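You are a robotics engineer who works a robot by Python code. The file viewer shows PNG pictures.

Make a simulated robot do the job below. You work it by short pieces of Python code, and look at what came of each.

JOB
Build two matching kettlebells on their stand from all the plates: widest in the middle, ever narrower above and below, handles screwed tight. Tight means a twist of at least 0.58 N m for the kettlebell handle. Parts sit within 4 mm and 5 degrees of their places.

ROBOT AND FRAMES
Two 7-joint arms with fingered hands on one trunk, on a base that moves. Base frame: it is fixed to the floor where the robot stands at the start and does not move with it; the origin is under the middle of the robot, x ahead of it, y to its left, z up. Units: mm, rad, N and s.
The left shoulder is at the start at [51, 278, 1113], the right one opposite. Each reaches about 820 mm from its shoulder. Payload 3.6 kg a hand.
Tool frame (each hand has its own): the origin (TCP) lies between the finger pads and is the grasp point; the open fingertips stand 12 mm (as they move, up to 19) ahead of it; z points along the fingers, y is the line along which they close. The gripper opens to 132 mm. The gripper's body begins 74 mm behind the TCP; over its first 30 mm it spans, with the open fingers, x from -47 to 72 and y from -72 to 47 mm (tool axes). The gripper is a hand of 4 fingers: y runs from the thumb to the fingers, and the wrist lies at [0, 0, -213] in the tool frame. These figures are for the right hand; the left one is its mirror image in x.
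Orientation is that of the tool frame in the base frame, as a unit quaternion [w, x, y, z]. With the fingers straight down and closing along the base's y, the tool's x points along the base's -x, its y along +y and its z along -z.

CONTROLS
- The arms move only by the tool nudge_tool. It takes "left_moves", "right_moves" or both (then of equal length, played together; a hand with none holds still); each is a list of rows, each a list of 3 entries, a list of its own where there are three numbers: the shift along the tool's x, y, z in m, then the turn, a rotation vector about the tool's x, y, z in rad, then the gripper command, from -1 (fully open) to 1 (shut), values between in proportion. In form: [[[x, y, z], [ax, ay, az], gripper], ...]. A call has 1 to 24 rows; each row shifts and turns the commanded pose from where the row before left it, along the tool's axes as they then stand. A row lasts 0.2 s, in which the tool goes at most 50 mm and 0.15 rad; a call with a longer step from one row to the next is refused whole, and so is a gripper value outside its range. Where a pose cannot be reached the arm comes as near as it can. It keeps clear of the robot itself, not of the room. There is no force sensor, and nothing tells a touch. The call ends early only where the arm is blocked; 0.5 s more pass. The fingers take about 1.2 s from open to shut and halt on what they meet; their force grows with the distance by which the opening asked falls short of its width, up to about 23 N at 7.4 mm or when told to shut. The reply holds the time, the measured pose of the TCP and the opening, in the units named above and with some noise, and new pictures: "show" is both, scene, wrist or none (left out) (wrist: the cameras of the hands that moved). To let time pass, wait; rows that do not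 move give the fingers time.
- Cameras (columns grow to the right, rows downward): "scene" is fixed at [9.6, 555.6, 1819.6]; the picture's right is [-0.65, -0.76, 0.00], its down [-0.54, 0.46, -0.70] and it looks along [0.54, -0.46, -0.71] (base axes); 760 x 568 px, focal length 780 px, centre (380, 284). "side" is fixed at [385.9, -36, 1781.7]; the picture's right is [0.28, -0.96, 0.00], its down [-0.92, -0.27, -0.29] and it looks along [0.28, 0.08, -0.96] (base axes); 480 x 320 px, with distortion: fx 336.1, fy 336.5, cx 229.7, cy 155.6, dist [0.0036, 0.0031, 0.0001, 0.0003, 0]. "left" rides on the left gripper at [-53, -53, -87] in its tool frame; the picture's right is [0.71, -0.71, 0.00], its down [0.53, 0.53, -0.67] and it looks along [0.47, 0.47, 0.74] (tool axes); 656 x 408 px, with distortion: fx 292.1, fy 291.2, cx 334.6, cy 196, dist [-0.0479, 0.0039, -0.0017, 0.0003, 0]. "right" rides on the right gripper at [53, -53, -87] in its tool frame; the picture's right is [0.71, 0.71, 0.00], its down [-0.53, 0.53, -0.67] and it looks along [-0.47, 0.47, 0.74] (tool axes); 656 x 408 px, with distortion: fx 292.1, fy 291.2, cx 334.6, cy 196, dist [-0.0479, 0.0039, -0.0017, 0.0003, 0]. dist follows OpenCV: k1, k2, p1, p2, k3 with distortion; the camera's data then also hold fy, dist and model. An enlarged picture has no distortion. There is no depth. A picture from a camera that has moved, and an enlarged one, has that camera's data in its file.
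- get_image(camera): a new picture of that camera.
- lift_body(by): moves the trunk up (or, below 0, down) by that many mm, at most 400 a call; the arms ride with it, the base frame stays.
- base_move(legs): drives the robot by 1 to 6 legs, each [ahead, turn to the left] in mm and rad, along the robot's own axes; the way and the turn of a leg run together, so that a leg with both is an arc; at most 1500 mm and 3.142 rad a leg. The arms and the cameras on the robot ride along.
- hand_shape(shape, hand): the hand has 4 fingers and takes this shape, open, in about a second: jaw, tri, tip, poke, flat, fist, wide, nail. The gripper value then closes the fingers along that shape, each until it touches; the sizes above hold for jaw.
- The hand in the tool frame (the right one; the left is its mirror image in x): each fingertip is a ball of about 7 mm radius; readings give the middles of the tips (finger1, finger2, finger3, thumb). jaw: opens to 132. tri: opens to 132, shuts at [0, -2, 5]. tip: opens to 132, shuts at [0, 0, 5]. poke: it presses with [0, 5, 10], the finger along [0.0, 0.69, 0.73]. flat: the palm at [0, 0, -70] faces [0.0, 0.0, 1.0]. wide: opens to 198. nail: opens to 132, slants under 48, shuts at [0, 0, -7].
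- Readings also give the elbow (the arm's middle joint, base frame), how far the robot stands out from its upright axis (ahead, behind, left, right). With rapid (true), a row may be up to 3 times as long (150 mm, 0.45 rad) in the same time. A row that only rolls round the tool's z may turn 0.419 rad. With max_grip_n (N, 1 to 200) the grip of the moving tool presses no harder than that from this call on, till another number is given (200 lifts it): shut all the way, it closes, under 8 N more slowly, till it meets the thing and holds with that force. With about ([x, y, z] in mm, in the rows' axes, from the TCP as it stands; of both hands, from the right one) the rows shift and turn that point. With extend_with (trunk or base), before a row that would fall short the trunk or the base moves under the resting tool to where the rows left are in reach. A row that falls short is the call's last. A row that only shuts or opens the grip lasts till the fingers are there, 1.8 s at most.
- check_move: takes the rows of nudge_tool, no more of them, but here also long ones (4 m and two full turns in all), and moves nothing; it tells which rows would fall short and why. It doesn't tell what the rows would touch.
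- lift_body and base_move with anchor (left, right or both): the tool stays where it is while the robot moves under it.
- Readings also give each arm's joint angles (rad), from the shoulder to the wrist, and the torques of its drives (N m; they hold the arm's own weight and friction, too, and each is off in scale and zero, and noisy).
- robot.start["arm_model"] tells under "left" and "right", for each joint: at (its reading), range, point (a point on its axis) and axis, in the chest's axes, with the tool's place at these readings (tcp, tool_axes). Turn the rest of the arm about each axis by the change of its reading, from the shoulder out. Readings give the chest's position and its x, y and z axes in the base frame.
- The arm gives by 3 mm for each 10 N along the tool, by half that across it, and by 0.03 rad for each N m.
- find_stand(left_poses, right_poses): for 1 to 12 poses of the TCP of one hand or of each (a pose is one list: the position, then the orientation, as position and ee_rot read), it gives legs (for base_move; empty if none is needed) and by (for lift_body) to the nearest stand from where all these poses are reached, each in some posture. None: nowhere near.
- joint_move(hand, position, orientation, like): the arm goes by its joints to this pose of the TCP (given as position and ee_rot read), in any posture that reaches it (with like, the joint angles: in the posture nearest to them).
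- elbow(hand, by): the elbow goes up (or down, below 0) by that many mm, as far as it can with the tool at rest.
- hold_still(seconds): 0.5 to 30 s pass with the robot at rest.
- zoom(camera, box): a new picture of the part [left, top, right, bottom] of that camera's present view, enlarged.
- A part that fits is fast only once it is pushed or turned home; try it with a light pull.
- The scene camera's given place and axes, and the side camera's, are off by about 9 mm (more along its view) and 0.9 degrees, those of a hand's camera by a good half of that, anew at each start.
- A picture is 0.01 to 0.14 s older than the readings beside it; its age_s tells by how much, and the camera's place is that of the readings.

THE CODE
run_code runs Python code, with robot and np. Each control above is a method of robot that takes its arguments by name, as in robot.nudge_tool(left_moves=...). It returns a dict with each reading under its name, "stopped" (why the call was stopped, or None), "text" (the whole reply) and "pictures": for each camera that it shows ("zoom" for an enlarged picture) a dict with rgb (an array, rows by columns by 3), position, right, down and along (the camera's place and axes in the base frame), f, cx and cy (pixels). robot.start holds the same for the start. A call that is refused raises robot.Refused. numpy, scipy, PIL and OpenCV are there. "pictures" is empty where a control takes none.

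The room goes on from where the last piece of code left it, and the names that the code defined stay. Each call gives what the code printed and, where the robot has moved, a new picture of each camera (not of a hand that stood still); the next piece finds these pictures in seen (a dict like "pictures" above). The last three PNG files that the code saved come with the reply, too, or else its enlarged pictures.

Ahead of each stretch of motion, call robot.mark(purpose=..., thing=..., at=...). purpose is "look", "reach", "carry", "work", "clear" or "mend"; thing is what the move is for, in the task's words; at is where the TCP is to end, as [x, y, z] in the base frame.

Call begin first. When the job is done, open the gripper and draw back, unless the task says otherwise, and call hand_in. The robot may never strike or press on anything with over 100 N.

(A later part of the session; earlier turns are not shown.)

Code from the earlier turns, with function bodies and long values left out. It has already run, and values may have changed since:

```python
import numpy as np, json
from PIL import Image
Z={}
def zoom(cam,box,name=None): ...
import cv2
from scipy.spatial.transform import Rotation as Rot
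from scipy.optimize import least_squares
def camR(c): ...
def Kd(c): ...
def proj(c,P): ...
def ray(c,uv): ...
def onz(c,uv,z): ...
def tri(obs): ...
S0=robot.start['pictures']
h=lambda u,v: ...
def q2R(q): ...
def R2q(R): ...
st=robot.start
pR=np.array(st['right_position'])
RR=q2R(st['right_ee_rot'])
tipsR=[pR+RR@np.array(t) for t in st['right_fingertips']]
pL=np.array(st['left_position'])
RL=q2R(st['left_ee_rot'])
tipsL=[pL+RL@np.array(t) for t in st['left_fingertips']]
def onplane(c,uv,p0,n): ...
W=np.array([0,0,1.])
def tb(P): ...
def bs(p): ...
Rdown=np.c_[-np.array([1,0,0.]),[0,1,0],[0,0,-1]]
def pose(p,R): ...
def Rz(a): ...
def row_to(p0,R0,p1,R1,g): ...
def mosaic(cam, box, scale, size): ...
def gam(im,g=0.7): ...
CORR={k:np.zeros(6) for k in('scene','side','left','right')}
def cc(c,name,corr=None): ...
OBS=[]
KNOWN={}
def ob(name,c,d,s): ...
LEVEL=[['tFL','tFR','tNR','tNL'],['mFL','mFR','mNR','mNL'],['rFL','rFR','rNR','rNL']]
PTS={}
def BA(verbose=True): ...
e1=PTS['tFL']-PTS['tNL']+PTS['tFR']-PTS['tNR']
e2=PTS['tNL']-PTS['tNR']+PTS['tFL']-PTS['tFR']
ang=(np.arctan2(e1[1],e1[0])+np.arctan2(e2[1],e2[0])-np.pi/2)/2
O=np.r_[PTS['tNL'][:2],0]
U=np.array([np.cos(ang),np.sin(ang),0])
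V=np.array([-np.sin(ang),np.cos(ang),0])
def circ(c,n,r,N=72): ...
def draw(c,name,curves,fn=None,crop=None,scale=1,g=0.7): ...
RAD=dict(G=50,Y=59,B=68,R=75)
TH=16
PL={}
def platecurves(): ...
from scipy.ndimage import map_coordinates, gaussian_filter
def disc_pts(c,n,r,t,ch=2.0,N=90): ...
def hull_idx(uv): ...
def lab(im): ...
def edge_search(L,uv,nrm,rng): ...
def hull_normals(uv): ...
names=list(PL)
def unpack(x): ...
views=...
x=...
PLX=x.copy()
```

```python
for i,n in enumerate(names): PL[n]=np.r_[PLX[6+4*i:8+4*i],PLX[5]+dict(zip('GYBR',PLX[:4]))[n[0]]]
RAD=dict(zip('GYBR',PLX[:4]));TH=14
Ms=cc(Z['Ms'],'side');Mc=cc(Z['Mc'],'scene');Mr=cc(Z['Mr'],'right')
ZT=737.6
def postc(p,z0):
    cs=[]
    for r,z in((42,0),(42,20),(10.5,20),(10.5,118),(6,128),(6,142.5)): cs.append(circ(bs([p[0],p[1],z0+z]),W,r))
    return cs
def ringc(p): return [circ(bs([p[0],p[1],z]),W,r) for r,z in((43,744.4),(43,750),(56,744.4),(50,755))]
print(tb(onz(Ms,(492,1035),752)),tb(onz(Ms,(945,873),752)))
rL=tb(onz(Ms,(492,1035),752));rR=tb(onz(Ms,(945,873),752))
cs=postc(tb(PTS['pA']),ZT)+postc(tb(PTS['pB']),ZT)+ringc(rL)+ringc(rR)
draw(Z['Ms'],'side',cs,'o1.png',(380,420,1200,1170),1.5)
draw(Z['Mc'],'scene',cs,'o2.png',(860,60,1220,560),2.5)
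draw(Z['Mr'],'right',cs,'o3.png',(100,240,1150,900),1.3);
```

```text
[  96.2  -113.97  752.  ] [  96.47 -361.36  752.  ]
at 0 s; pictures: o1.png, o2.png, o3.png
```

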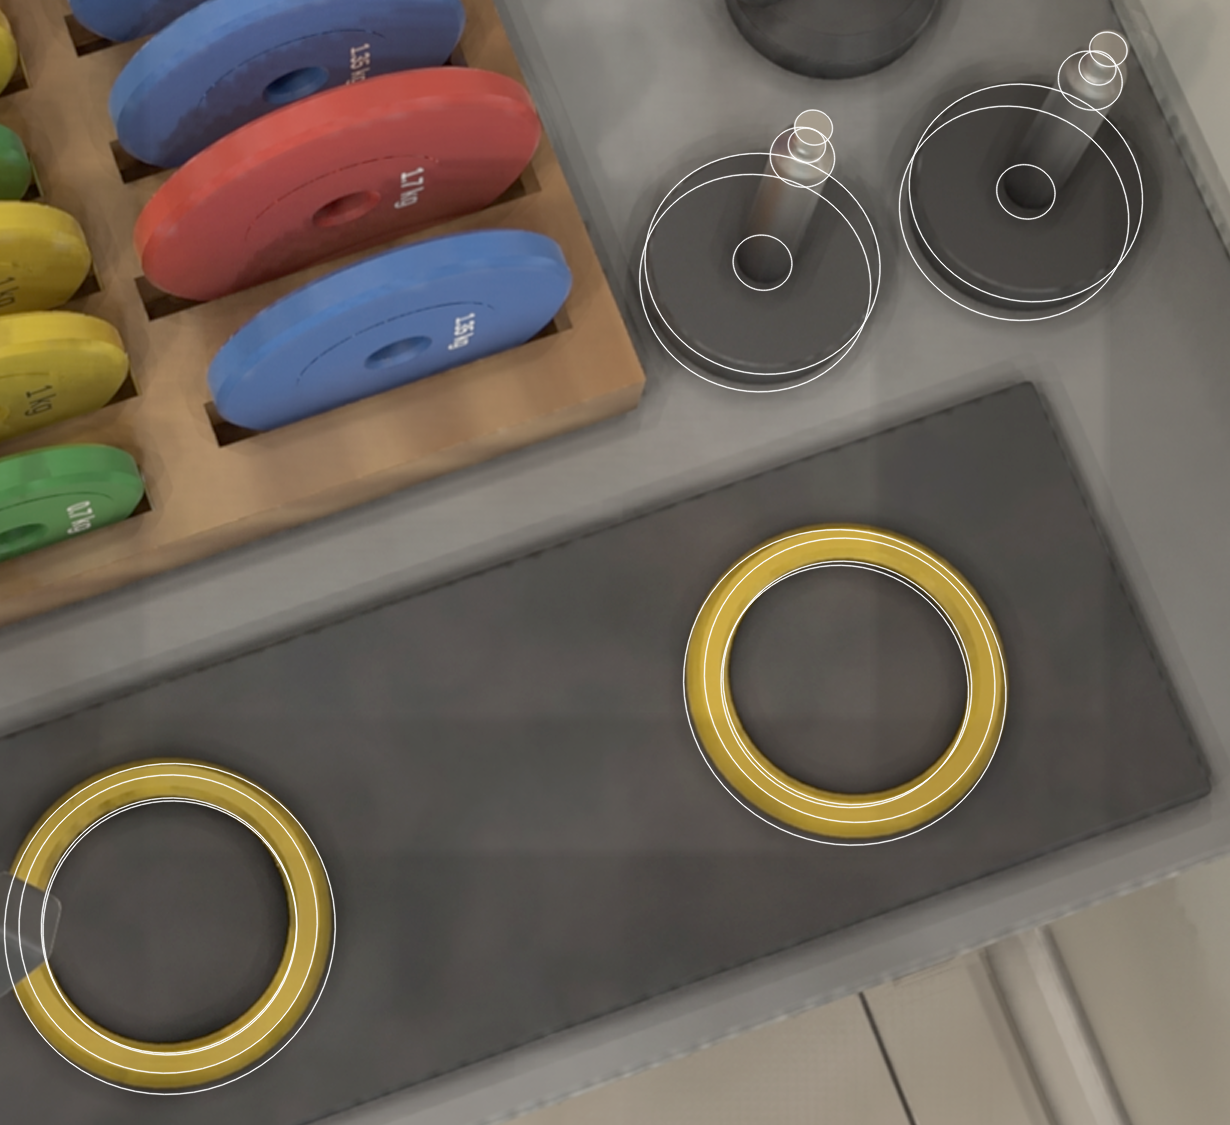

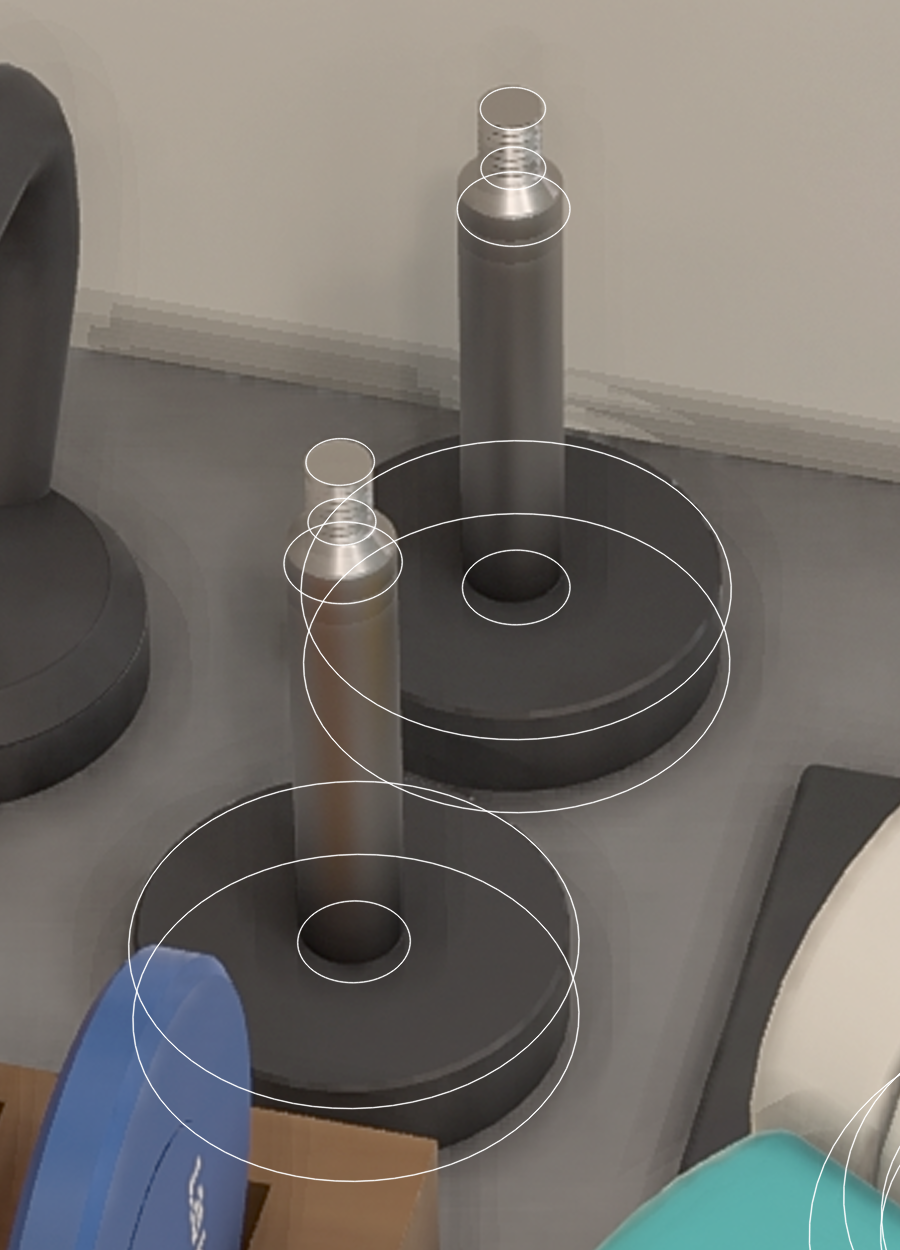

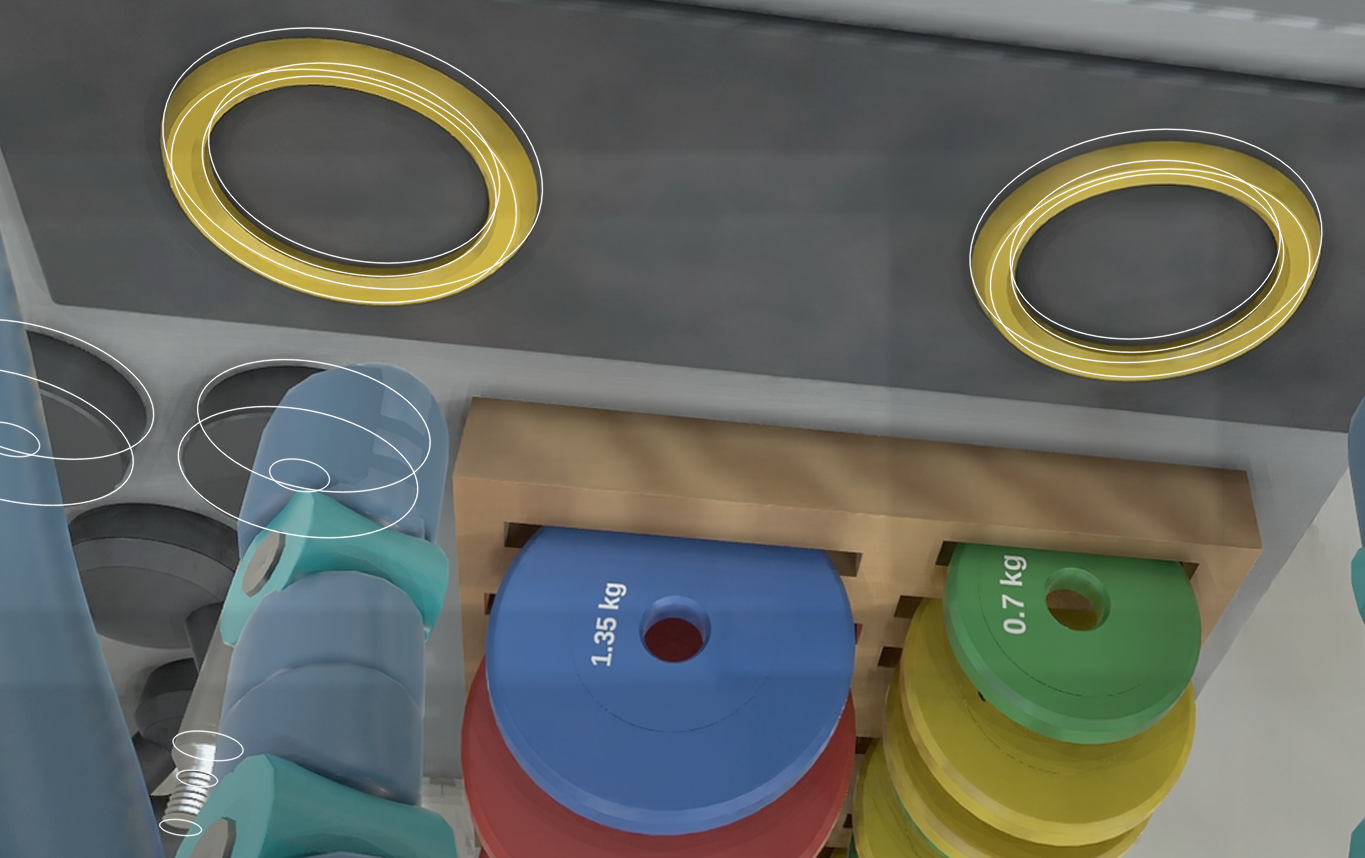

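```python
def vline(obs):
    A=[];b=[]
    for c,uv in obs:
        o,v=ray(c,uv);n=np.array([-v[1],v[0]]);n/=np.linalg.norm(n);A.append(n);b.append(n@o[:2])
    return np.r_[np.linalg.lstsq(np.array(A),np.array(b),rcond=None)[0],0]
Sc=cc(S0['scene'],'scene');Sd=cc(S0['side'],'side')
print('corner',tb(vline([(Ms,(977,8)),(Ms,(962,60)),(Mc,(499,3)),(Mc,(516,110)),(Sc,(194,2)),(Sd,(298,2))])))
r2c=cc(Z['r2'],'right');flc=cc(Z['floor'],'side');l2c=cc(Z['l2'],'left');rf=cc(Z['rfull'],'right');lf=cc(Z['lfull'],'left')
print('skirting',tb(onz(Ms,(1135,1294),0)),tb(onz(Ms,(1040,1060),0)),tb(onz(rf,h(500,150),0)))
print('legs',tb(onz(rf,h(517,93),0)),tb(onz(rf,h(494,91),0)),tb(onz(rf,h(748,136),0)),tb(onz(rf,h(771,136),0)))
print('legL top',tb(onplane(Mc,(1180,1325),bs([20,-20,0]),V)),tb(onplane(Mc,(1283,1345),bs([20,-20,0]),V)))
print('cab',tb(onz(lf,h(700,240),0)),tb(onz(lf,h(500,197),0)))
print('base corner L',tri([(rf,h(899,134)),(flc,(192,235)),(lf,h(699,101))]),tri([(rf,h(937,69)),(flc,(216,271)),(lf,h(793,111))]))
print('base corner R',onz(flc,(342,279),60),onz(flc,(312,268),60),onz(flc,(226,246),60))
# handles
def handlec(u,v,yaw,z0=740):
    d=np.array([np.cos(yaw),np.sin(yaw),0]);c=np.array([u,v,z0])
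    cs=[circ(bs(c+[0,0,z]),W,r) for r,z in((40,0),(40,14),(33,22))]
    pts=[(-24,22),(-44,50),(-50,75),(-44,100),(-25,113),(25,113),(44,100),(50,75),(44,50),(24,22)]
    cs.append((np.array([bs(c+d*a+[0,0,z]) for a,z in pts]),(255,0,0)))
    return cs
H1=tb(onz(Ms,(934,400),748));H2=tb(onz(Ms,(833,218),748));print(H1,H2,tb(onz(Mc,(838,318),748)),tb(onz(Mc,(586,293),748)))
cs=handlec(H1[0],H1[1],np.radians(90))+handlec(H2[0],H2[1],np.radians(105))
draw(Z['Ms'],'side',cs,'o1.png',(700,30,1120,500),2)
draw(Z['Mc'],'scene',cs,'o2.png',(470,30,950,400),2);
```

```text
corner [ 553.65 -564.98    0.  ]
skirting [-181.22 -551.72    0.  ] [  28.33 -553.4     0.  ] [ 140.15 -526.68    0.  ]
legs [  36.24 -491.33    0.  ] [  39.46 -531.6     0.  ] [ 41.18 -66.98   0.  ] [ 34.37 -24.51   0.  ]
legL top [ 78.7  -20.   664.15] [ 37.04 -20.   666.26]
cab [-90.04 441.03   0.  ] [322.72 415.61   0.  ]
base corner L (array([249.15, 212.3 ,  99.68]), [2.559666228742028, 3.3264656306510387, 5.792416502884298]) (array([187.32, 104.79, 252.26]), [5.922264740286233, 8.614890548902743, 2.95810969874874])
base corner R [ 247.19 -220.98   60.  ] [ 252.08 -132.33   60.  ] [241.88 118.53  60.  ]
[ 348.61 -459.03  748.  ] [ 473.88 -447.75  748.  ] [ 347.24 -456.13  748.  ] [ 472.76 -443.89  748.  ]
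at 0 s; pictures: o1.png, o2.png
```

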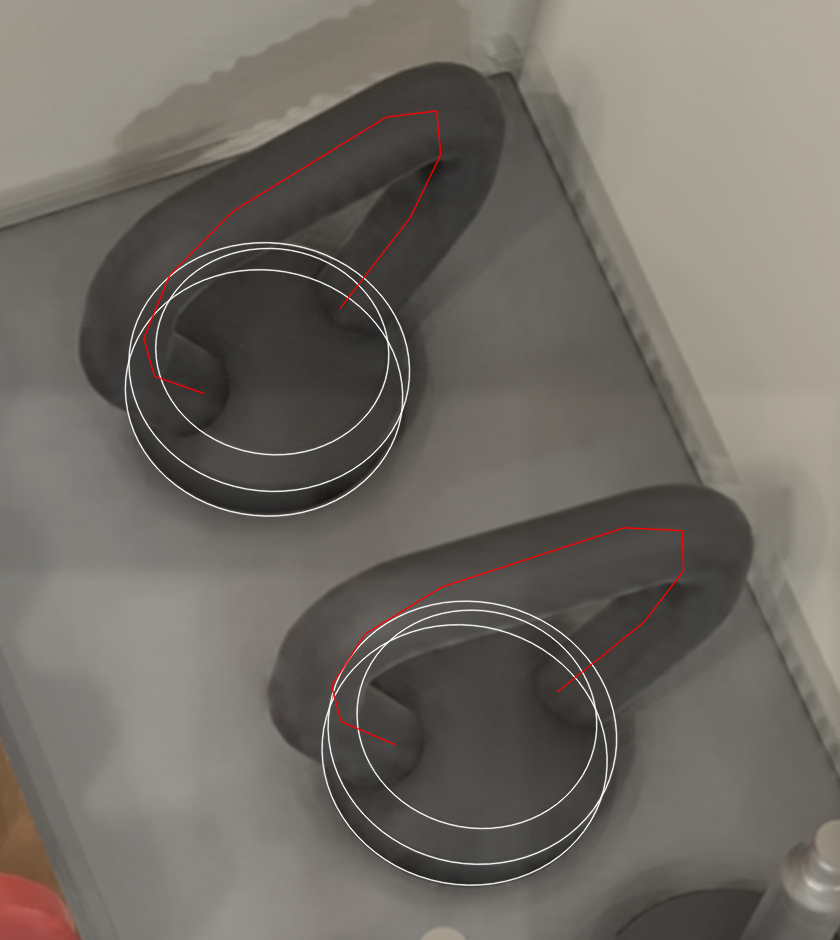

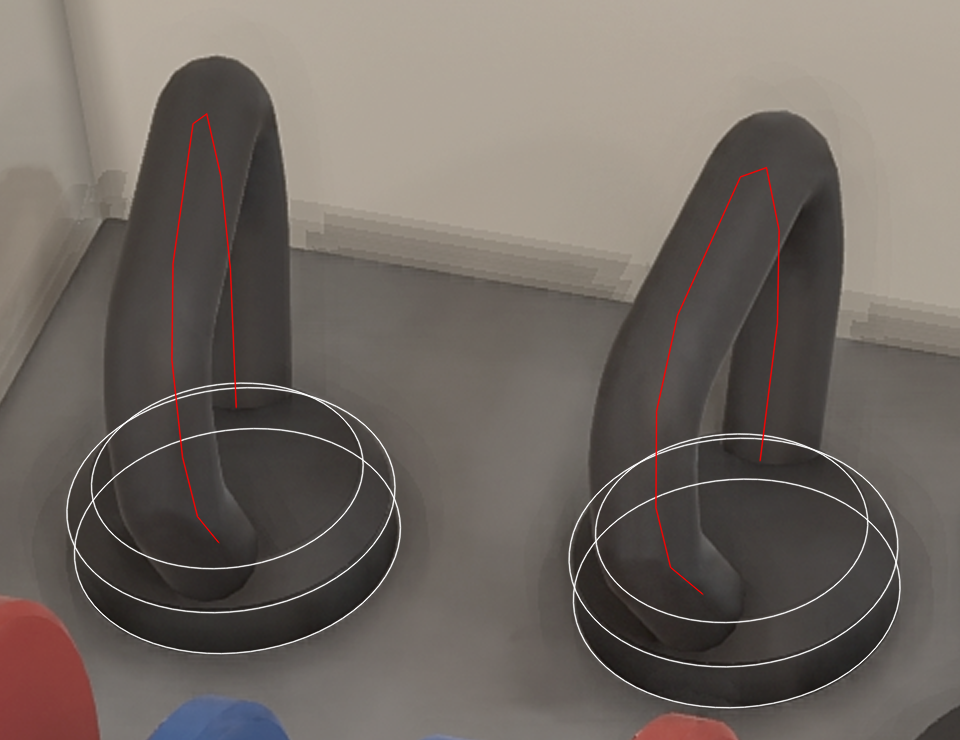

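```python
AM=robot.start['arm_model']
ARM={}
for s in('left','right'):
    m=AM[s];ax=np.array(m['axis']);ax/=np.linalg.norm(ax,axis=1)[:,None]
    u_,_,vt=np.linalg.svd(np.array(m['tool_axes']).T)
    ARM[s]=dict(at=np.array(m['at']),rng=np.array(m['range']),pt=np.array(m['point']),ax=ax,tcp=np.array(m['tcp']),R=u_@vt)
def rod(a,t):
    K=np.array([[0,-a[2],a[1]],[a[2],0,-a[0]],[-a[1],a[0],0]]);return np.eye(3)+np.sin(t)*K+(1-np.cos(t))*K@K
def fk(s,q):
    m=ARM[s];R=np.eye(3);t=np.zeros(3);pts=[];axs=[]
    for i in range(7):
        pts.append(R@m['pt'][i]+t);axs.append(R@m['ax'][i])
        Ri=rod(m['ax'][i],q[i]-m['at'][i]);t=t+R@(m['pt'][i]-Ri@m['pt'][i]);R=R@Ri
    return R@m['tcp']+t,R@m['R'],np.array(pts),np.array(axs)
def jac(s,q):
    p,R,pts,axs=fk(s,q);return p,R,pts,np.vstack([np.cross(axs,p-pts).T,200*axs.T])
def ik(s,p,R,q0,qref=None,it=60,wn=0.0):
    q=np.array(q0,float);lo,hi=ARM[s]['rng'].T
    for k in range(it):
        p1,R1,pts,J=jac(s,q);e=np.r_[p-p1,200*Rot.from_matrix(R@R1.T).as_rotvec()]
        n=np.linalg.norm(e)
        if n<0.05 and (qref is None or k>12): break
        if n>80:e*=80/n
        free=np.ones(7,bool)
        for _ in range(3):
            Jf=J*free;Jp=Jf.T@np.linalg.inv(Jf@Jf.T+25*np.eye(6));dq=Jp@e
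            if qref is not None and k<it-8 and k<=12: dq+=wn*free*((np.eye(7)-Jp@Jf)@(qref-q))
            bad=((q+dq<lo+.03)&(dq<0))|((q+dq>hi-.03)&(dq>0))
            if not (bad&free).any(): break
            free&=~bad
        q=np.clip(q+dq,lo+.02,hi-.02)
    p1,R1,pts,_=fk(s,q)
    return q,np.linalg.norm(np.r_[p-p1,200*Rot.from_matrix(R@R1.T).as_rotvec()])
CH0=np.array(st['chest position'])-[-2.6*0,0,0];CR0=np.array(st['chest axes']).T
for s in('left','right'):
    p,R,pts,axs=fk(s,ARM[s]['at']);print(CH0+CR0@p,CH0+CR0@pts[3],[round(np.linalg.norm(pts[i]-pts[j]),1) for i,j in((1,3),(3,5))])
    p,R,pts,axs=fk(s,np.zeros(7));print(pts,axs,p,R)
```

```text
[397.85 125.6  978.71] [ 340.17  395.5  1104.06] [np.float64(313.4), np.float64(289.5)]
[[  18.9   214.6     1.5 ]
 [  18.87  282.64    1.5 ]
 [  18.94  282.6   -92.11]
 [  48.29  282.61 -310.47]
 [  19.23  282.61 -402.7 ]
 [  19.39  282.6  -598.56]
 [  19.44  282.57 -653.53]] [[ 0.   -0.96 -0.3 ]
 [ 1.   -0.    0.  ]
 [-0.   -0.    1.  ]
 [ 0.   -1.    0.  ]
 [-0.    0.    1.  ]
 [ 0.   -1.   -0.  ]
 [-0.   -0.    1.  ]] [  19.58  282.61 -811.43] [[-0.  1.  0.]
 [ 1.  0.  0.]
 [ 0.  0. -1.]]
[ 363.49 -204.4   988.34] [ 292.41 -475.7  1129.79] [np.float64(313.4), np.float64(289.4)]
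[[  18.9  -214.6     1.5 ]
 [  18.89 -282.61    1.56]
 [  18.93 -282.51  -92.02]
 [  48.34 -282.52 -310.44]
 [  19.26 -282.51 -402.64]
 [  19.45 -282.41 -598.41]
 [  19.54 -282.44 -653.38]] [[-0.   -0.96  0.3 ]
 [-1.   -0.   -0.  ]
 [ 0.    0.   -1.  ]
 [-0.   -1.   -0.  ]
 [ 0.    0.   -1.  ]
 [-0.   -1.   -0.  ]
 [ 0.    0.   -1.  ]] [  19.76 -282.38 -811.28] [[ 0.  1.  0.]
 [ 1. -0.  0.]
 [ 0.  0. -1.]]
at 0 s; pictures: none, as the robot has not moved
```

```python
rng_=np.random.default_rng(0)
def reach(s,p,R,lift=0,tries=6):
    pc=CR0.T@(np.array(p,float)-CH0-[0,0,lift]);Rc=CR0.T@R;lo,hi=ARM[s]['rng'].T
    best=(None,1e9)
    for k in range(tries):
        q0=ARM[s]['at'] if k==0 else np.clip(ARM[s]['at']+rng_.normal(0,.6,7),lo+.1,hi-.1)
        q,e=ik(s,pc,Rc,q0)
        if e<best[1]: best=(q,e)
        if e<.5: break
    return best
import time
t=time.time()
for z in(700,800,930):
  for x in(250,300,350,400,450,500,550):
    ys=[y for y in range(-40,200,20) if reach('right',[x,y,z],Rdown,tries=2)[1]<.5]
    ym=None
    for y in range(-20,200,20):
        r=robot.check_move(right_moves=[row_to(pR,RR,[x,y,z],RR,-1)])
        if 'every row' not in r['text']: break
        ym=y
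    print(z,x,max(ys) if ys else None,ym,r['text'][:170].replace('right hand would fall short: row 1',''))
print(time.time()-t)
```

```text
700 250 180 120  (row 1: the arm would meet the robot's body; short by 16.0 mm and 0.0 rad; no clear posture reaches the last pose from here; it does wi
700 300 180 120  (row 1: the arm would meet the other arm; short by 75.0 mm and 0.0 rad; the last pose is in reach with the trunk moved by -150.0 mm; wi
700 350 180 100  (row 1: the arm would meet the other arm; short by 101.0 mm and 0.0 rad; another posture of the arm reaches the last pose; with extend_
700 400 160 20  (row 1: the arm would meet the other arm; short by 45.0 mm and 0.0 rad; another posture of the arm reaches the last pose; with extend_w
700 450 120 60  (row 1: the arm would meet the other arm; short by 92.0 mm and 0.0 rad; another posture of the arm reaches the last pose; with extend_w
700 500 60 40  (row 1: the arm would meet the robot's body; short by 4.0 mm and 0.0 rad; the last pose is in reach with the trunk moved by -50.0 mm; w
700 550 -20 -20  (row 1: the arm would meet the robot's body; short by 5.0 mm and 0.0 rad; the last pose is in reach with the trunk moved by -150.0 mm; 
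800 250 180 120  (row 1: the arm would meet the robot's body; short by 6.0 mm and 0.0 rad; no clear posture reaches the last pose from here; it does wit
800 300 180 80  (row 1: the arm would meet the other arm; short by 17.0 mm and 0.0 rad; the last pose is in reach with the trunk moved by -50.0 mm; wit
800 350 180 60  (row 1: the arm would meet the other arm; short by 5.0 mm and 0.0 rad; the last pose is in reach with the trunk moved by 50.0 mm; with 
800 400 180 0  (row 1: the arm would meet the other arm; short by 17.0 mm and 0.0 rad; the last pose is in reach with the trunk moved by -50.0 mm; wit
800 450 160 40  (row 1: the arm would meet the other arm; short by 33.0 mm and 0.0 rad; another posture of the arm reaches the last pose; with extend_w
800 500 100 80  (row 1: the arm would meet the other arm; short by 106.0 mm and 0.0 rad; the last pose is in reach with the trunk moved by -100.0 mm; w
800 550 40 40  (row 1: the arm would meet the robot's body; short by 16.0 mm and 0.0 rad; the last pose is in reach with the trunk moved by -100.0 mm;
930 250 180 120  (row 1: the arm would meet the robot's body; short by 8.0 mm and 0.0 rad; the last pose is in reach with the trunk moved by -150.0 mm; 
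930 300 180 140  (row 1: the arm would meet the robot's body; short by 19.0 mm and 0.0 rad; the last pose is in reach with the trunk moved by -250.0 mm;
930 350 180 60  (row 1: the arm would meet the other arm; short by 12.0 mm and 0.0 rad; the last pose is in reach with the trunk moved by -100.0 mm; wi
930 400 180 40  (row 1: the arm would meet the other arm; short by 11.0 mm and 0.0 rad; the last pose is in reach with the trunk moved by 200.0 mm; wit
930 450 160 20  (row 1: the arm would meet the other arm; short by 15.0 mm and 0.0 rad; the last pose is in reach with the trunk moved by -50.0 mm; wit
930 500 120 40  (row 1: the arm would meet the other arm; short by 33.0 mm and 0.0 rad; the last pose is in reach with the trunk moved by -50.0 mm; wit
930 550 60 40  (row 1: the arm would meet the robot's body; short by 9.0 mm and 0.0 rad; no clear posture reaches the last pose from here; it does wit
46.07610273361206
at 0 s; pictures: scene, side
```

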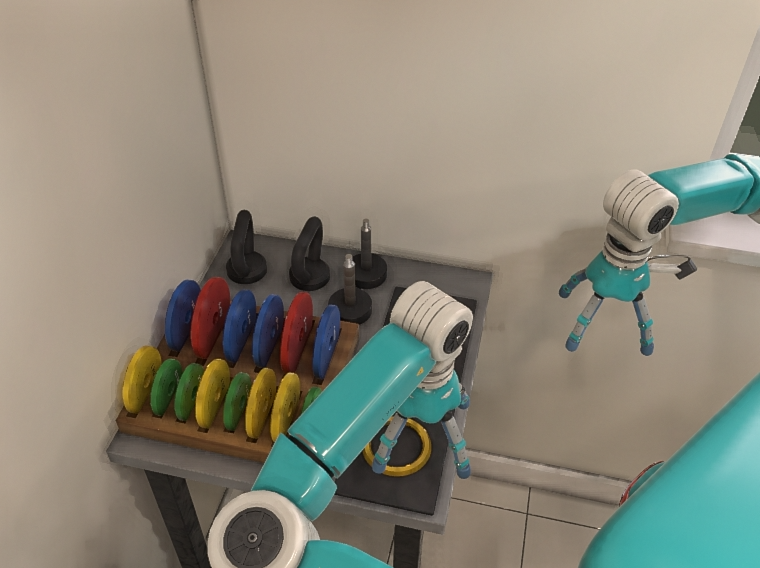

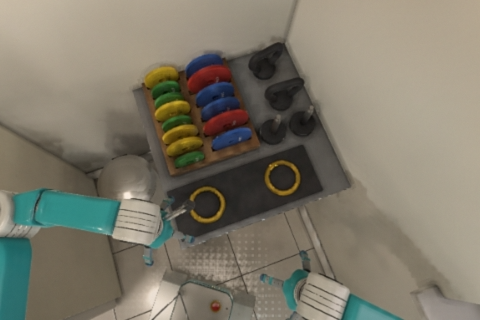

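```python
def Rax(a,t): a=np.array(a,float);return Rot.from_rotvec(a/np.linalg.norm(a)*t).as_matrix()
def frame(z,camdir,hand):
    # tool frame with z given and the camera's diagonal pointing along camdir
    z=np.array(z,float);z/=np.linalg.norm(z);c=np.array(camdir,float);c-=z*(c@z);c/=np.linalg.norm(c);w=np.cross(z,c)
    if hand=='right': x=(c+w)/2**.5
    else: x=(-c+w)/2**.5
    return np.c_[x,np.cross(z,x),z]
for hd,cp in(('right',[1,-1,0]),('left',[-1,-1,0])): print(frame([0,0,-1],[1,0,0],hd)@np.array(cp)/2**.5)
ur=np.array([np.cos(.75),np.sin(.75),0]);vr=np.array([-np.sin(.75),np.cos(.75),0])
def g_for(width): return 1-2*width/132
Pc=np.array([440,80,980.])
for e,wd in((31,108),(45,132)):
  for lc,nm in((vr,'+v'),(-vr,'-v'),(-ur,'-u'),(ur,'+u')):
    for rc,nm2 in((-vr,'-v'),(W,'up'),(vr,'+v')):
        RLh=frame(-W,lc,'left');RRh=frame(ur,rc,'right')
        r=robot.check_move(left_moves=[row_to(pL,RL,Pc+W*(e+10),RLh,g_for(26)),[[0,0,0],[0,0,0],g_for(26)]],right_moves=[row_to(pR,RR,Pc-ur*80,RRh,g_for(wd)),[[0,0,.07],[0,0,0],g_for(wd)]])
        print(e,nm,nm2,r['text'].split('fingertips')[0][:260].replace('\n',' '))
```

```text
[1. 0. 0.]
[1. 0. 0.]
31 +v -v right hand would fall short: row 1, 2 (row 1: joint 4, 6 at its end (1 is at the shoulder); short by 142.0 mm and 1.292 rad; another posture of the arm reaches the last pose; with extend_with the robot looks for a place from which the rows are in reach) left 
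31 +v up right hand would fall short: row 1, 2 (row 1: the arm would meet the robot's body; short by 92.0 mm and 1.239 rad; another posture of the arm reaches the last pose; with extend_with the robot looks for a place from which the rows are in reach) left 
31 +v +v every row is in reach left 
31 -v -v right hand would fall short: row 1, 2 (row 1: joint 4, 6 at its end (1 is at the shoulder); short by 142.0 mm and 1.292 rad; another posture of the arm reaches the last pose; with extend_with the robot looks for a place from which the rows are in reach) left 
31 -v up right hand would fall short: row 1, 2 (row 1: the arm would meet the robot's body; short by 92.0 mm and 1.239 rad; another posture of the arm reaches the last pose; with extend_with the robot looks for a place from which the rows are in reach) left 
31 -v +v every row is in reach left 
31 -u -v right hand would fall short: row 1, 2 (row 1: joint 4, 6 at its end (1 is at the shoulder); short by 142.0 mm and 1.292 rad; another posture of the arm reaches the last pose; with extend_with the robot looks for a place from which the rows are in reach) left 
31 -u up right hand would fall short: row 1, 2 (row 1: the arm would meet the robot's body; short by 92.0 mm and 1.239 rad; another posture of the arm reaches the last pose; with extend_with the robot looks for a place from which the rows are in reach) left 
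31 -u +v every row is in reach left 
31 +u -v right hand would fall short: row 1, 2 (row 1: joint 4, 6 at its end (1 is at the shoulder); short by 142.0 mm and 1.292 rad; another posture of the arm reaches the last pose; with extend_with the robot looks for a place from which the rows are in reach) left 
31 +u up right hand would fall short: row 1, 2 (row 1: the arm would meet the robot's body; short by 92.0 mm and 1.239 rad; another posture of the arm reaches the last pose; with extend_with the robot looks for a place from which the rows are in reach) left 
31 +u +v every row is in reach left 
45 +v -v right hand would fall short: row 1, 2 (row 1: joint 4, 6 at its end (1 is at the shoulder); short by 142.0 mm and 1.292 rad; another posture of the arm reaches the last pose; with extend_with the robot looks for a place from which the rows are in reach) left 
45 +v up right hand would fall short: row 1, 2 (row 1: the arm would meet the robot's body; short by 92.0 mm and 1.239 rad; another posture of the arm reaches the last pose; with extend_with the robot looks for a place from which the rows are in reach) left 
45 +v +v every row is in reach left 
45 -v -v right hand would fall short: row 1, 2 (row 1: joint 4, 6 at its end (1 is at the shoulder); short by 142.0 mm and 1.292 rad; another posture of the arm reaches the last pose; with extend_with the robot looks for a place from which the rows are in reach) left 
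45 -v up right hand would fall short: row 1, 2 (row 1: the arm would meet the robot's body; short by 92.0 mm and 1.239 rad; another posture of the arm reaches the last pose; with extend_with the robot looks for a place from which the rows are in reach) left 
45 -v +v every row is in reach left 
45 -u -v right hand would fall short: row 1, 2 (row 1: joint 4, 6 at its end (1 is at the shoulder); short by 142.0 mm and 1.292 rad; another posture of the arm reaches the last pose; with extend_with the robot looks for a place from which the rows are in reach) left 
45 -u up right hand would fall short: row 1, 2 (row 1: the arm would meet the robot's body; short by 92.0 mm and 1.239 rad; another posture of the arm reaches the last pose; with extend_with the robot looks for a place from which the rows are in reach) left 
45 -u +v every row is in reach left 
45 +u -v right hand would fall short: row 1, 2 (row 1: joint 4, 6 at its end (1 is at the shoulder); short by 142.0 mm and 1.292 rad; another posture of the arm reaches the last pose; with extend_with the robot looks for a place from which the rows are in reach) left 
45 +u up right hand would fall short: row 1, 2 (row 1: the arm would meet the robot's body; short by 92.0 mm and 1.239 rad; another posture of the arm reaches the last pose; with extend_with the robot looks for a place from which the rows are in reach) left 
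45 +u +v every row is in reach left
at 0 s; pictures: scene, side
```

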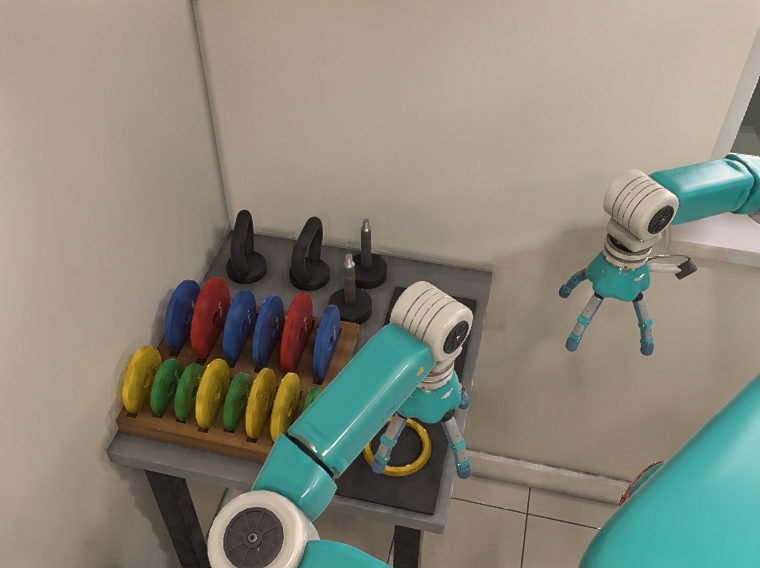

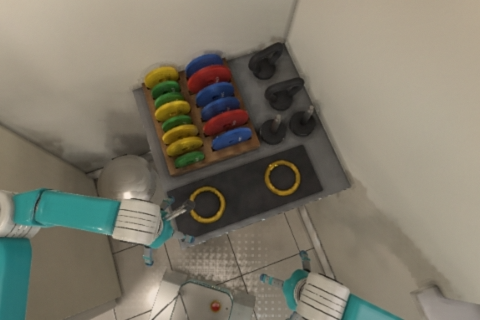

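```python
wall=lambda c,uv,v=-565: tb(onplane(c,uv,bs([0,v,0]),V))
print('window',wall(Sc,(668,247)),wall(Sc,(760,262)),wall(Sc,(757,30)),wall(Sd,(420,293)),wall(Sd,(438,287)))
print('sill',tb(tri([(Sc,(668,247)),(Sd,(420,293))])[0]))
print('glass',tb(onz(lf,h(585,810),900)),tb(onz(lf,h(585,748),1000)),tb(onz(lf,h(30,700),900)),tb(onz(lf,h(765,715),900)),tb(onz(lf,h(765,682),870)))
print('pedal',tb(onz(lf,h(555,75),20)),tb(onz(rf,h(848,248),20)),'bin',tb(tri([(lf,h(380,110)),(Ms,(40,890))])[0]))
print('start',tb([0,0,0]))
a=zoom('scene',[600,20,760,290]);b=zoom('side',[330,220,480,320]);c=zoom('scene',[520,330,760,568])
```

```text
window [-304.65 -565.    864.13] [-464.36 -565.    862.24] [-317.89 -565.   1286.36] [-321.9  -565.    828.44] [-297.14 -565.    926.98]
sill [-301.15 -535.97  889.29]
glass [ 23.98 825.58 900.  ] [  49.3   147.83 1000.  ] [483.16 485.6  900.  ] [-106.36  428.32  900.  ] [-113.37  438.52  870.  ]
pedal [215.02 177.04  20.  ] [218.77 194.22  20.  ] bin [344.88 150.5  411.02]
start [-354.53  136.54    0.  ]
at 0 s; pictures: 230_zoom.png, 231_zoom.png, 232_zoom.png
```

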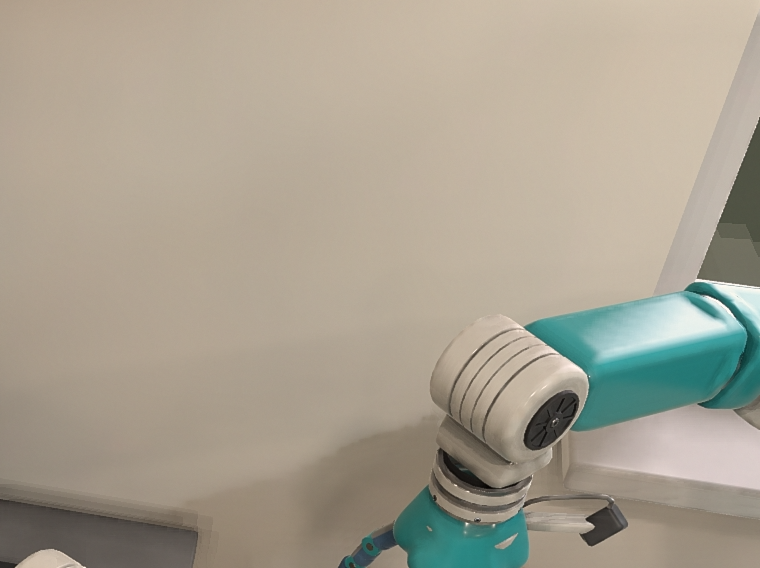

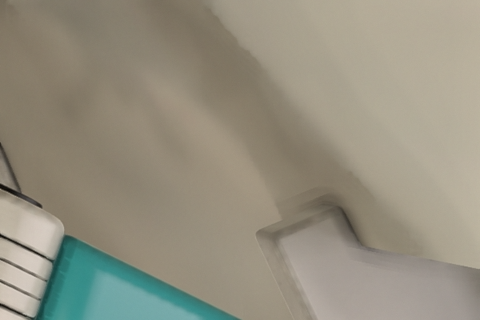

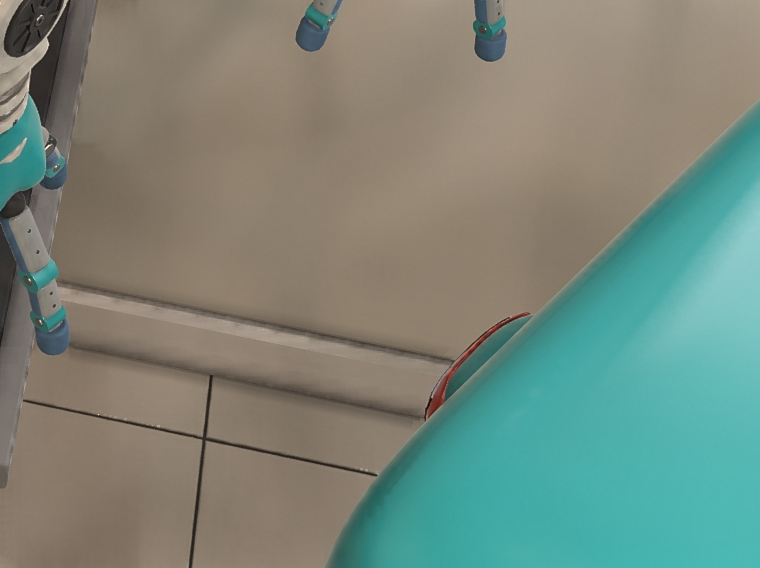

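```python
from scipy.spatial.transform import Slerp
eu,ev,ew=np.eye(3)
def rel(stand,p,R):
    c,phi=stand;Q=Rz(np.radians(phi)).T
    return Q@(np.array(p,float)-np.r_[c,0]),Q@R
def unrel(stand,p):
    c,phi=stand;return Rz(np.radians(phi))@p+np.r_[c,0]
def interp(way,step=25,astep=.1):
    out=[]
    for (p0,R0),(p1,R1) in zip(way[:-1],way[1:]):
        rv=Rot.from_matrix(R0.T@R1).as_rotvec();n=int(max(1,np.ceil(max(np.linalg.norm(p1-p0)/step,np.linalg.norm(rv)/astep))))
        out+=[(p0+(p1-p0)*k/n,R0@Rot.from_rotvec(rv*k/n).as_matrix(),k==n) for k in range(1,n+1)]
    return out
def simpath(s,stand,way,q0,p0R0,lift=0,show=True):
    q=np.array(q0);w=[p0R0]+[rel(stand,*x) for x in way];worst=0;jump=0
    for p,R,end in interp(w):
        q1,e=ik(s,CR0.T@(p-CH0-[0,0,lift]),CR0.T@R,q,qref=ARM[s]['at'],wn=0.02);jump=max(jump,np.abs(q1-q).max());q=q1;worst=max(worst,e)
        if end and show:
            el=unrel(stand,CH0+[0,0,lift]+CR0@fk(s,q)[2][3]);print('  ',unrel(stand,p).round(0),q,'elbow',el.round(0),'err %.1f jump %.2f'%(worst,jump));worst=0;jump=0
    return q
def chk(s,stand,way,p0R0,lift=0):
    w=[p0R0]+[rel(stand,*x) for x in way];w=[w[0]]+[(p-[0,0,lift],R) for p,R in w[1:]]
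    return [row_to(*a,*b,0) for a,b in zip(w[:-1],w[1:])]
SA=(np.array([-226,88.]),-43);SP=(SA[0],-15)
HO=np.array([190,-190,985.])
A=lambda *x:np.array(x,float)
for th in(18,108,198,288):
    t=np.radians(th);Rh=frame(eu,ew*np.cos(t)+ev*np.sin(t),'right');Rd=Rax(ev,np.pi/2)@Rh
    way=[(A(96,-361,930),Rd),(HO-eu*70,Rh),(HO,Rh),(A(96,-114,930),Rd),(A(96,-114,800),Rd),(A(96,-114,930),Rd),(HO-eu*70,Rh),(HO,Rh),(A(96,-361,930),Rd),(A(96,-361,800),Rd)]
    print(th);simpath('right',SA,way,ARM['right']['at'],(pR,RR))
    r=robot.check_move(left_moves=[row_to(pL,RL,[500,350,1000],RL,0)]+[[[0,0,0],[0,0,0],0]]*4,right_moves=chk('right',SA,way[:5],(pR,RR)));print(r['text'].split('fingertips')[0][:300])
```

```text
18
   [  96. -361.  930.] [ 1.47  0.54 -1.05  1.25  1.44 -1.73  2.27] elbow [-188. -397. 1100.] err 0.0 jump 0.09
   [ 120. -190.  985.] [ 0.1  -0.3  -0.43  2.19  0.33 -0.88  1.57] elbow [-297.  -88.  807.] err 0.0 jump 0.18
   [ 190. -190.  985.] [ 0.28 -0.37 -0.38  1.93  0.28 -0.78  1.59] elbow [-248. -103.  825.] err 0.0 jump 0.09
   [  96. -114.  930.] [ 1.4   0.07 -0.89  1.51  1.25 -1.96  2.86] elbow [-109. -291. 1042.] err 0.0 jump 0.44
   [  96. -114.  800.] [ 1.17  0.04 -1.06  1.45  1.02 -1.78  2.76] elbow [-135. -282.  968.] err 0.0 jump 0.05
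   [  96. -114.  930.] [ 1.41  0.07 -0.9   1.51  1.25 -1.96  2.86] elbow [-109. -292. 1043.] err 0.0 jump 0.08
   [ 120. -190.  985.] [ 0.11 -0.28 -0.44  2.19  0.32 -0.88  1.59] elbow [-298.  -93.  805.] err 0.0 jump 0.19
   [ 190. -190.  985.] [ 0.29 -0.37 -0.38  1.93  0.28 -0.78  1.59] elbow [-248. -104.  825.] err 0.0 jump 0.09
   [  96. -361.  930.] [ 1.33  0.42 -0.75  1.25  1.17 -1.93  2.22] elbow [-178. -382. 1053.] err 0.0 jump 0.19
   [  96. -361.  800.] [ 1.2   0.41 -0.97  1.18  1.15 -1.64  2.19] elbow [-193. -377. 1006.] err 0.0 jump 0.06
every row is in reach
left 
108
   [  96. -361.  930.] [ 1.49  0.55 -1.09  1.26  1.48 -1.71  0.7 ] elbow [-189. -398. 1107.] err 0.0 jump 0.09
   [ 120. -190.  985.] [ 0.35  0.12 -0.64  2.2   0.06 -0.78  0.7 ] elbow [-318. -230.  808.] err 0.0 jump 0.13
   [ 190. -190.  985.] [ 0.43 -0.1  -0.54  1.94  0.13 -0.71  0.49] elbow [-260. -189.  819.] err 0.0 jump 0.09
   [  96. -114.  930.] [ 1.47  0.12 -0.98  1.51  1.34 -1.87  1.31] elbow [-110. -301. 1063.] err 0.0 jump 0.16
   [  96. -114.  800.] [ 1.31  0.11 -1.22  1.46  1.21 -1.62  1.26] elbow [-126. -300. 1008.] err 0.0 jump 0.06
   [  96. -114.  930.] [ 1.54  0.17 -1.07  1.52  1.44 -1.78  1.33] elbow [-110. -309. 1087.] err 0.0 jump 0.05
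   [ 120. -190.  985.] [ 0.39  0.18 -0.67  2.21  0.02 -0.78  0.8 ] elbow [-319. -248.  814.] err 0.0 jump 0.16
   [ 190. -190.  985.] [ 0.44 -0.07 -0.56  1.94  0.12 -0.71  0.54] elbow [-261. -198.  820.] err 0.0 jump 0.11
   [  96. -361.  930.] [ 1.45  0.52 -1.    1.25  1.4  -1.77  0.7 ] elbow [-187. -396. 1092.] err 0.0 jump 0.15
   [  96. -361.  800.] [ 1.29  0.46 -1.15  1.19  1.31 -1.53  0.66] elbow [-192. -387. 1033.] err 0.0 jump 0.05
every row is in reach
left 
198
   [  96. -361.  930.] [ 1.5   0.56 -1.11  1.25  1.49 -1.7  -0.87] elbow [-189. -399. 1109.] err 0.0 jump 0.13
   [ 120. -190.  985.] [ 0.7   0.49 -0.96  2.22 -0.26 -0.84 -0.1 ] elbow [-307. -358.  886.] err 0.0 jump 0.15
   [ 190. -190.  985.] [ 0.81  0.35 -0.94  1.96 -0.24 -0.75 -0.1 ] elbow [-253. -341.  896.] err 0.0 jump 0.09
   [  96. -114.  930.] [ 1.6   0.2  -1.14  1.52  1.52 -1.7  -0.23] elbow [-111. -313. 1107.] err 0.0 jump 0.13
   [  96. -114.  800.] [ 1.4   0.14 -1.32  1.46  1.32 -1.52 -0.27] elbow [-120. -306. 1034.] err 0.0 jump 0.03
   [  96. -114.  930.] [ 1.6   0.2  -1.14  1.52  1.52 -1.7  -0.23] elbow [-111. -313. 1107.] err 0.0 jump 0.04
   [ 120. -190.  985.] [ 0.78  0.54 -1.04  2.22 -0.31 -0.87  0.04] elbow [-300. -377.  909.] err 0.0 jump 0.14
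   [ 190. -190.  985.] [ 0.86  0.38 -0.99  1.96 -0.27 -0.76 -0.01] elbow [-250. -353.  910.] err 0.0 jump 0.09
   [  96. -361.  930.] [ 1.51  0.56 -1.13  1.26  1.51 -1.68 -0.87] elbow [-189. -399. 1113.] err 0.0 jump 0.17
   [  96. -361.  800.] [ 1.33  0.48 -1.23  1.19  1.37 -1.48 -0.9 ] elbow [-190. -390. 1045.] err 0.0 jump 0.04
every row is in reach
left 
288
   [  96. -361.  930.] [ 1.52  0.56 -1.13  1.26  1.51 -1.68 -2.44] elbow [-189. -399. 1113.] err 0.0 jump 0.13
   [ 120. -190.  985.] [ 1.16  0.68 -1.41  2.23 -0.45 -1.03 -1.04] elbow [-264. -422. 1011.] err 0.0 jump 0.18
   [ 190. -190.  985.] [ 1.34  0.56 -1.5   1.97 -0.42 -0.97 -0.86] elbow [-208. -403. 1048.] err 0.0 jump 0.09
   [  96. -114.  930.] [ 1.65  0.22 -1.2   1.52  1.57 -1.64 -1.8 ] elbow [-112. -314. 1123.] err 0.0 jump 0.16
   [  96. -114.  800.] [ 1.45  0.15 -1.37  1.46  1.37 -1.47 -1.83] elbow [-117. -307. 1047.] err 0.0 jump 0.04
   [  96. -114.  930.] [ 1.63  0.21 -1.17  1.52  1.54 -1.67 -1.8 ] elbow [-111. -314. 1115.] err 0.0 jump 0.04
   [ 120. -190.  985.] [ 1.27  0.69 -1.52  2.23 -0.47 -1.09 -0.92] elbow [-250. -426. 1042.] err 0.0 jump 0.17
   [ 190. -190.  985.] [ 1.4   0.56 -1.56  1.97 -0.42 -0.99 -0.8 ] elbow [-202. -403. 1064.] err 0.0 jump 0.09
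   [  96. -361.  930.] [ 1.55  0.58 -1.19  1.26  1.56 -1.64 -2.44] elbow [-190. -400. 1122.] err 0.0 jump 0.21
   [  96. -361.  800.] [ 1.36  0.49 -1.27  1.19  1.41 -1.45 -2.47] elbow [-189. -391. 1052.] err 0.0 jump 0.04
every row is in reach
left
at 0 s; pictures: scene, side
```

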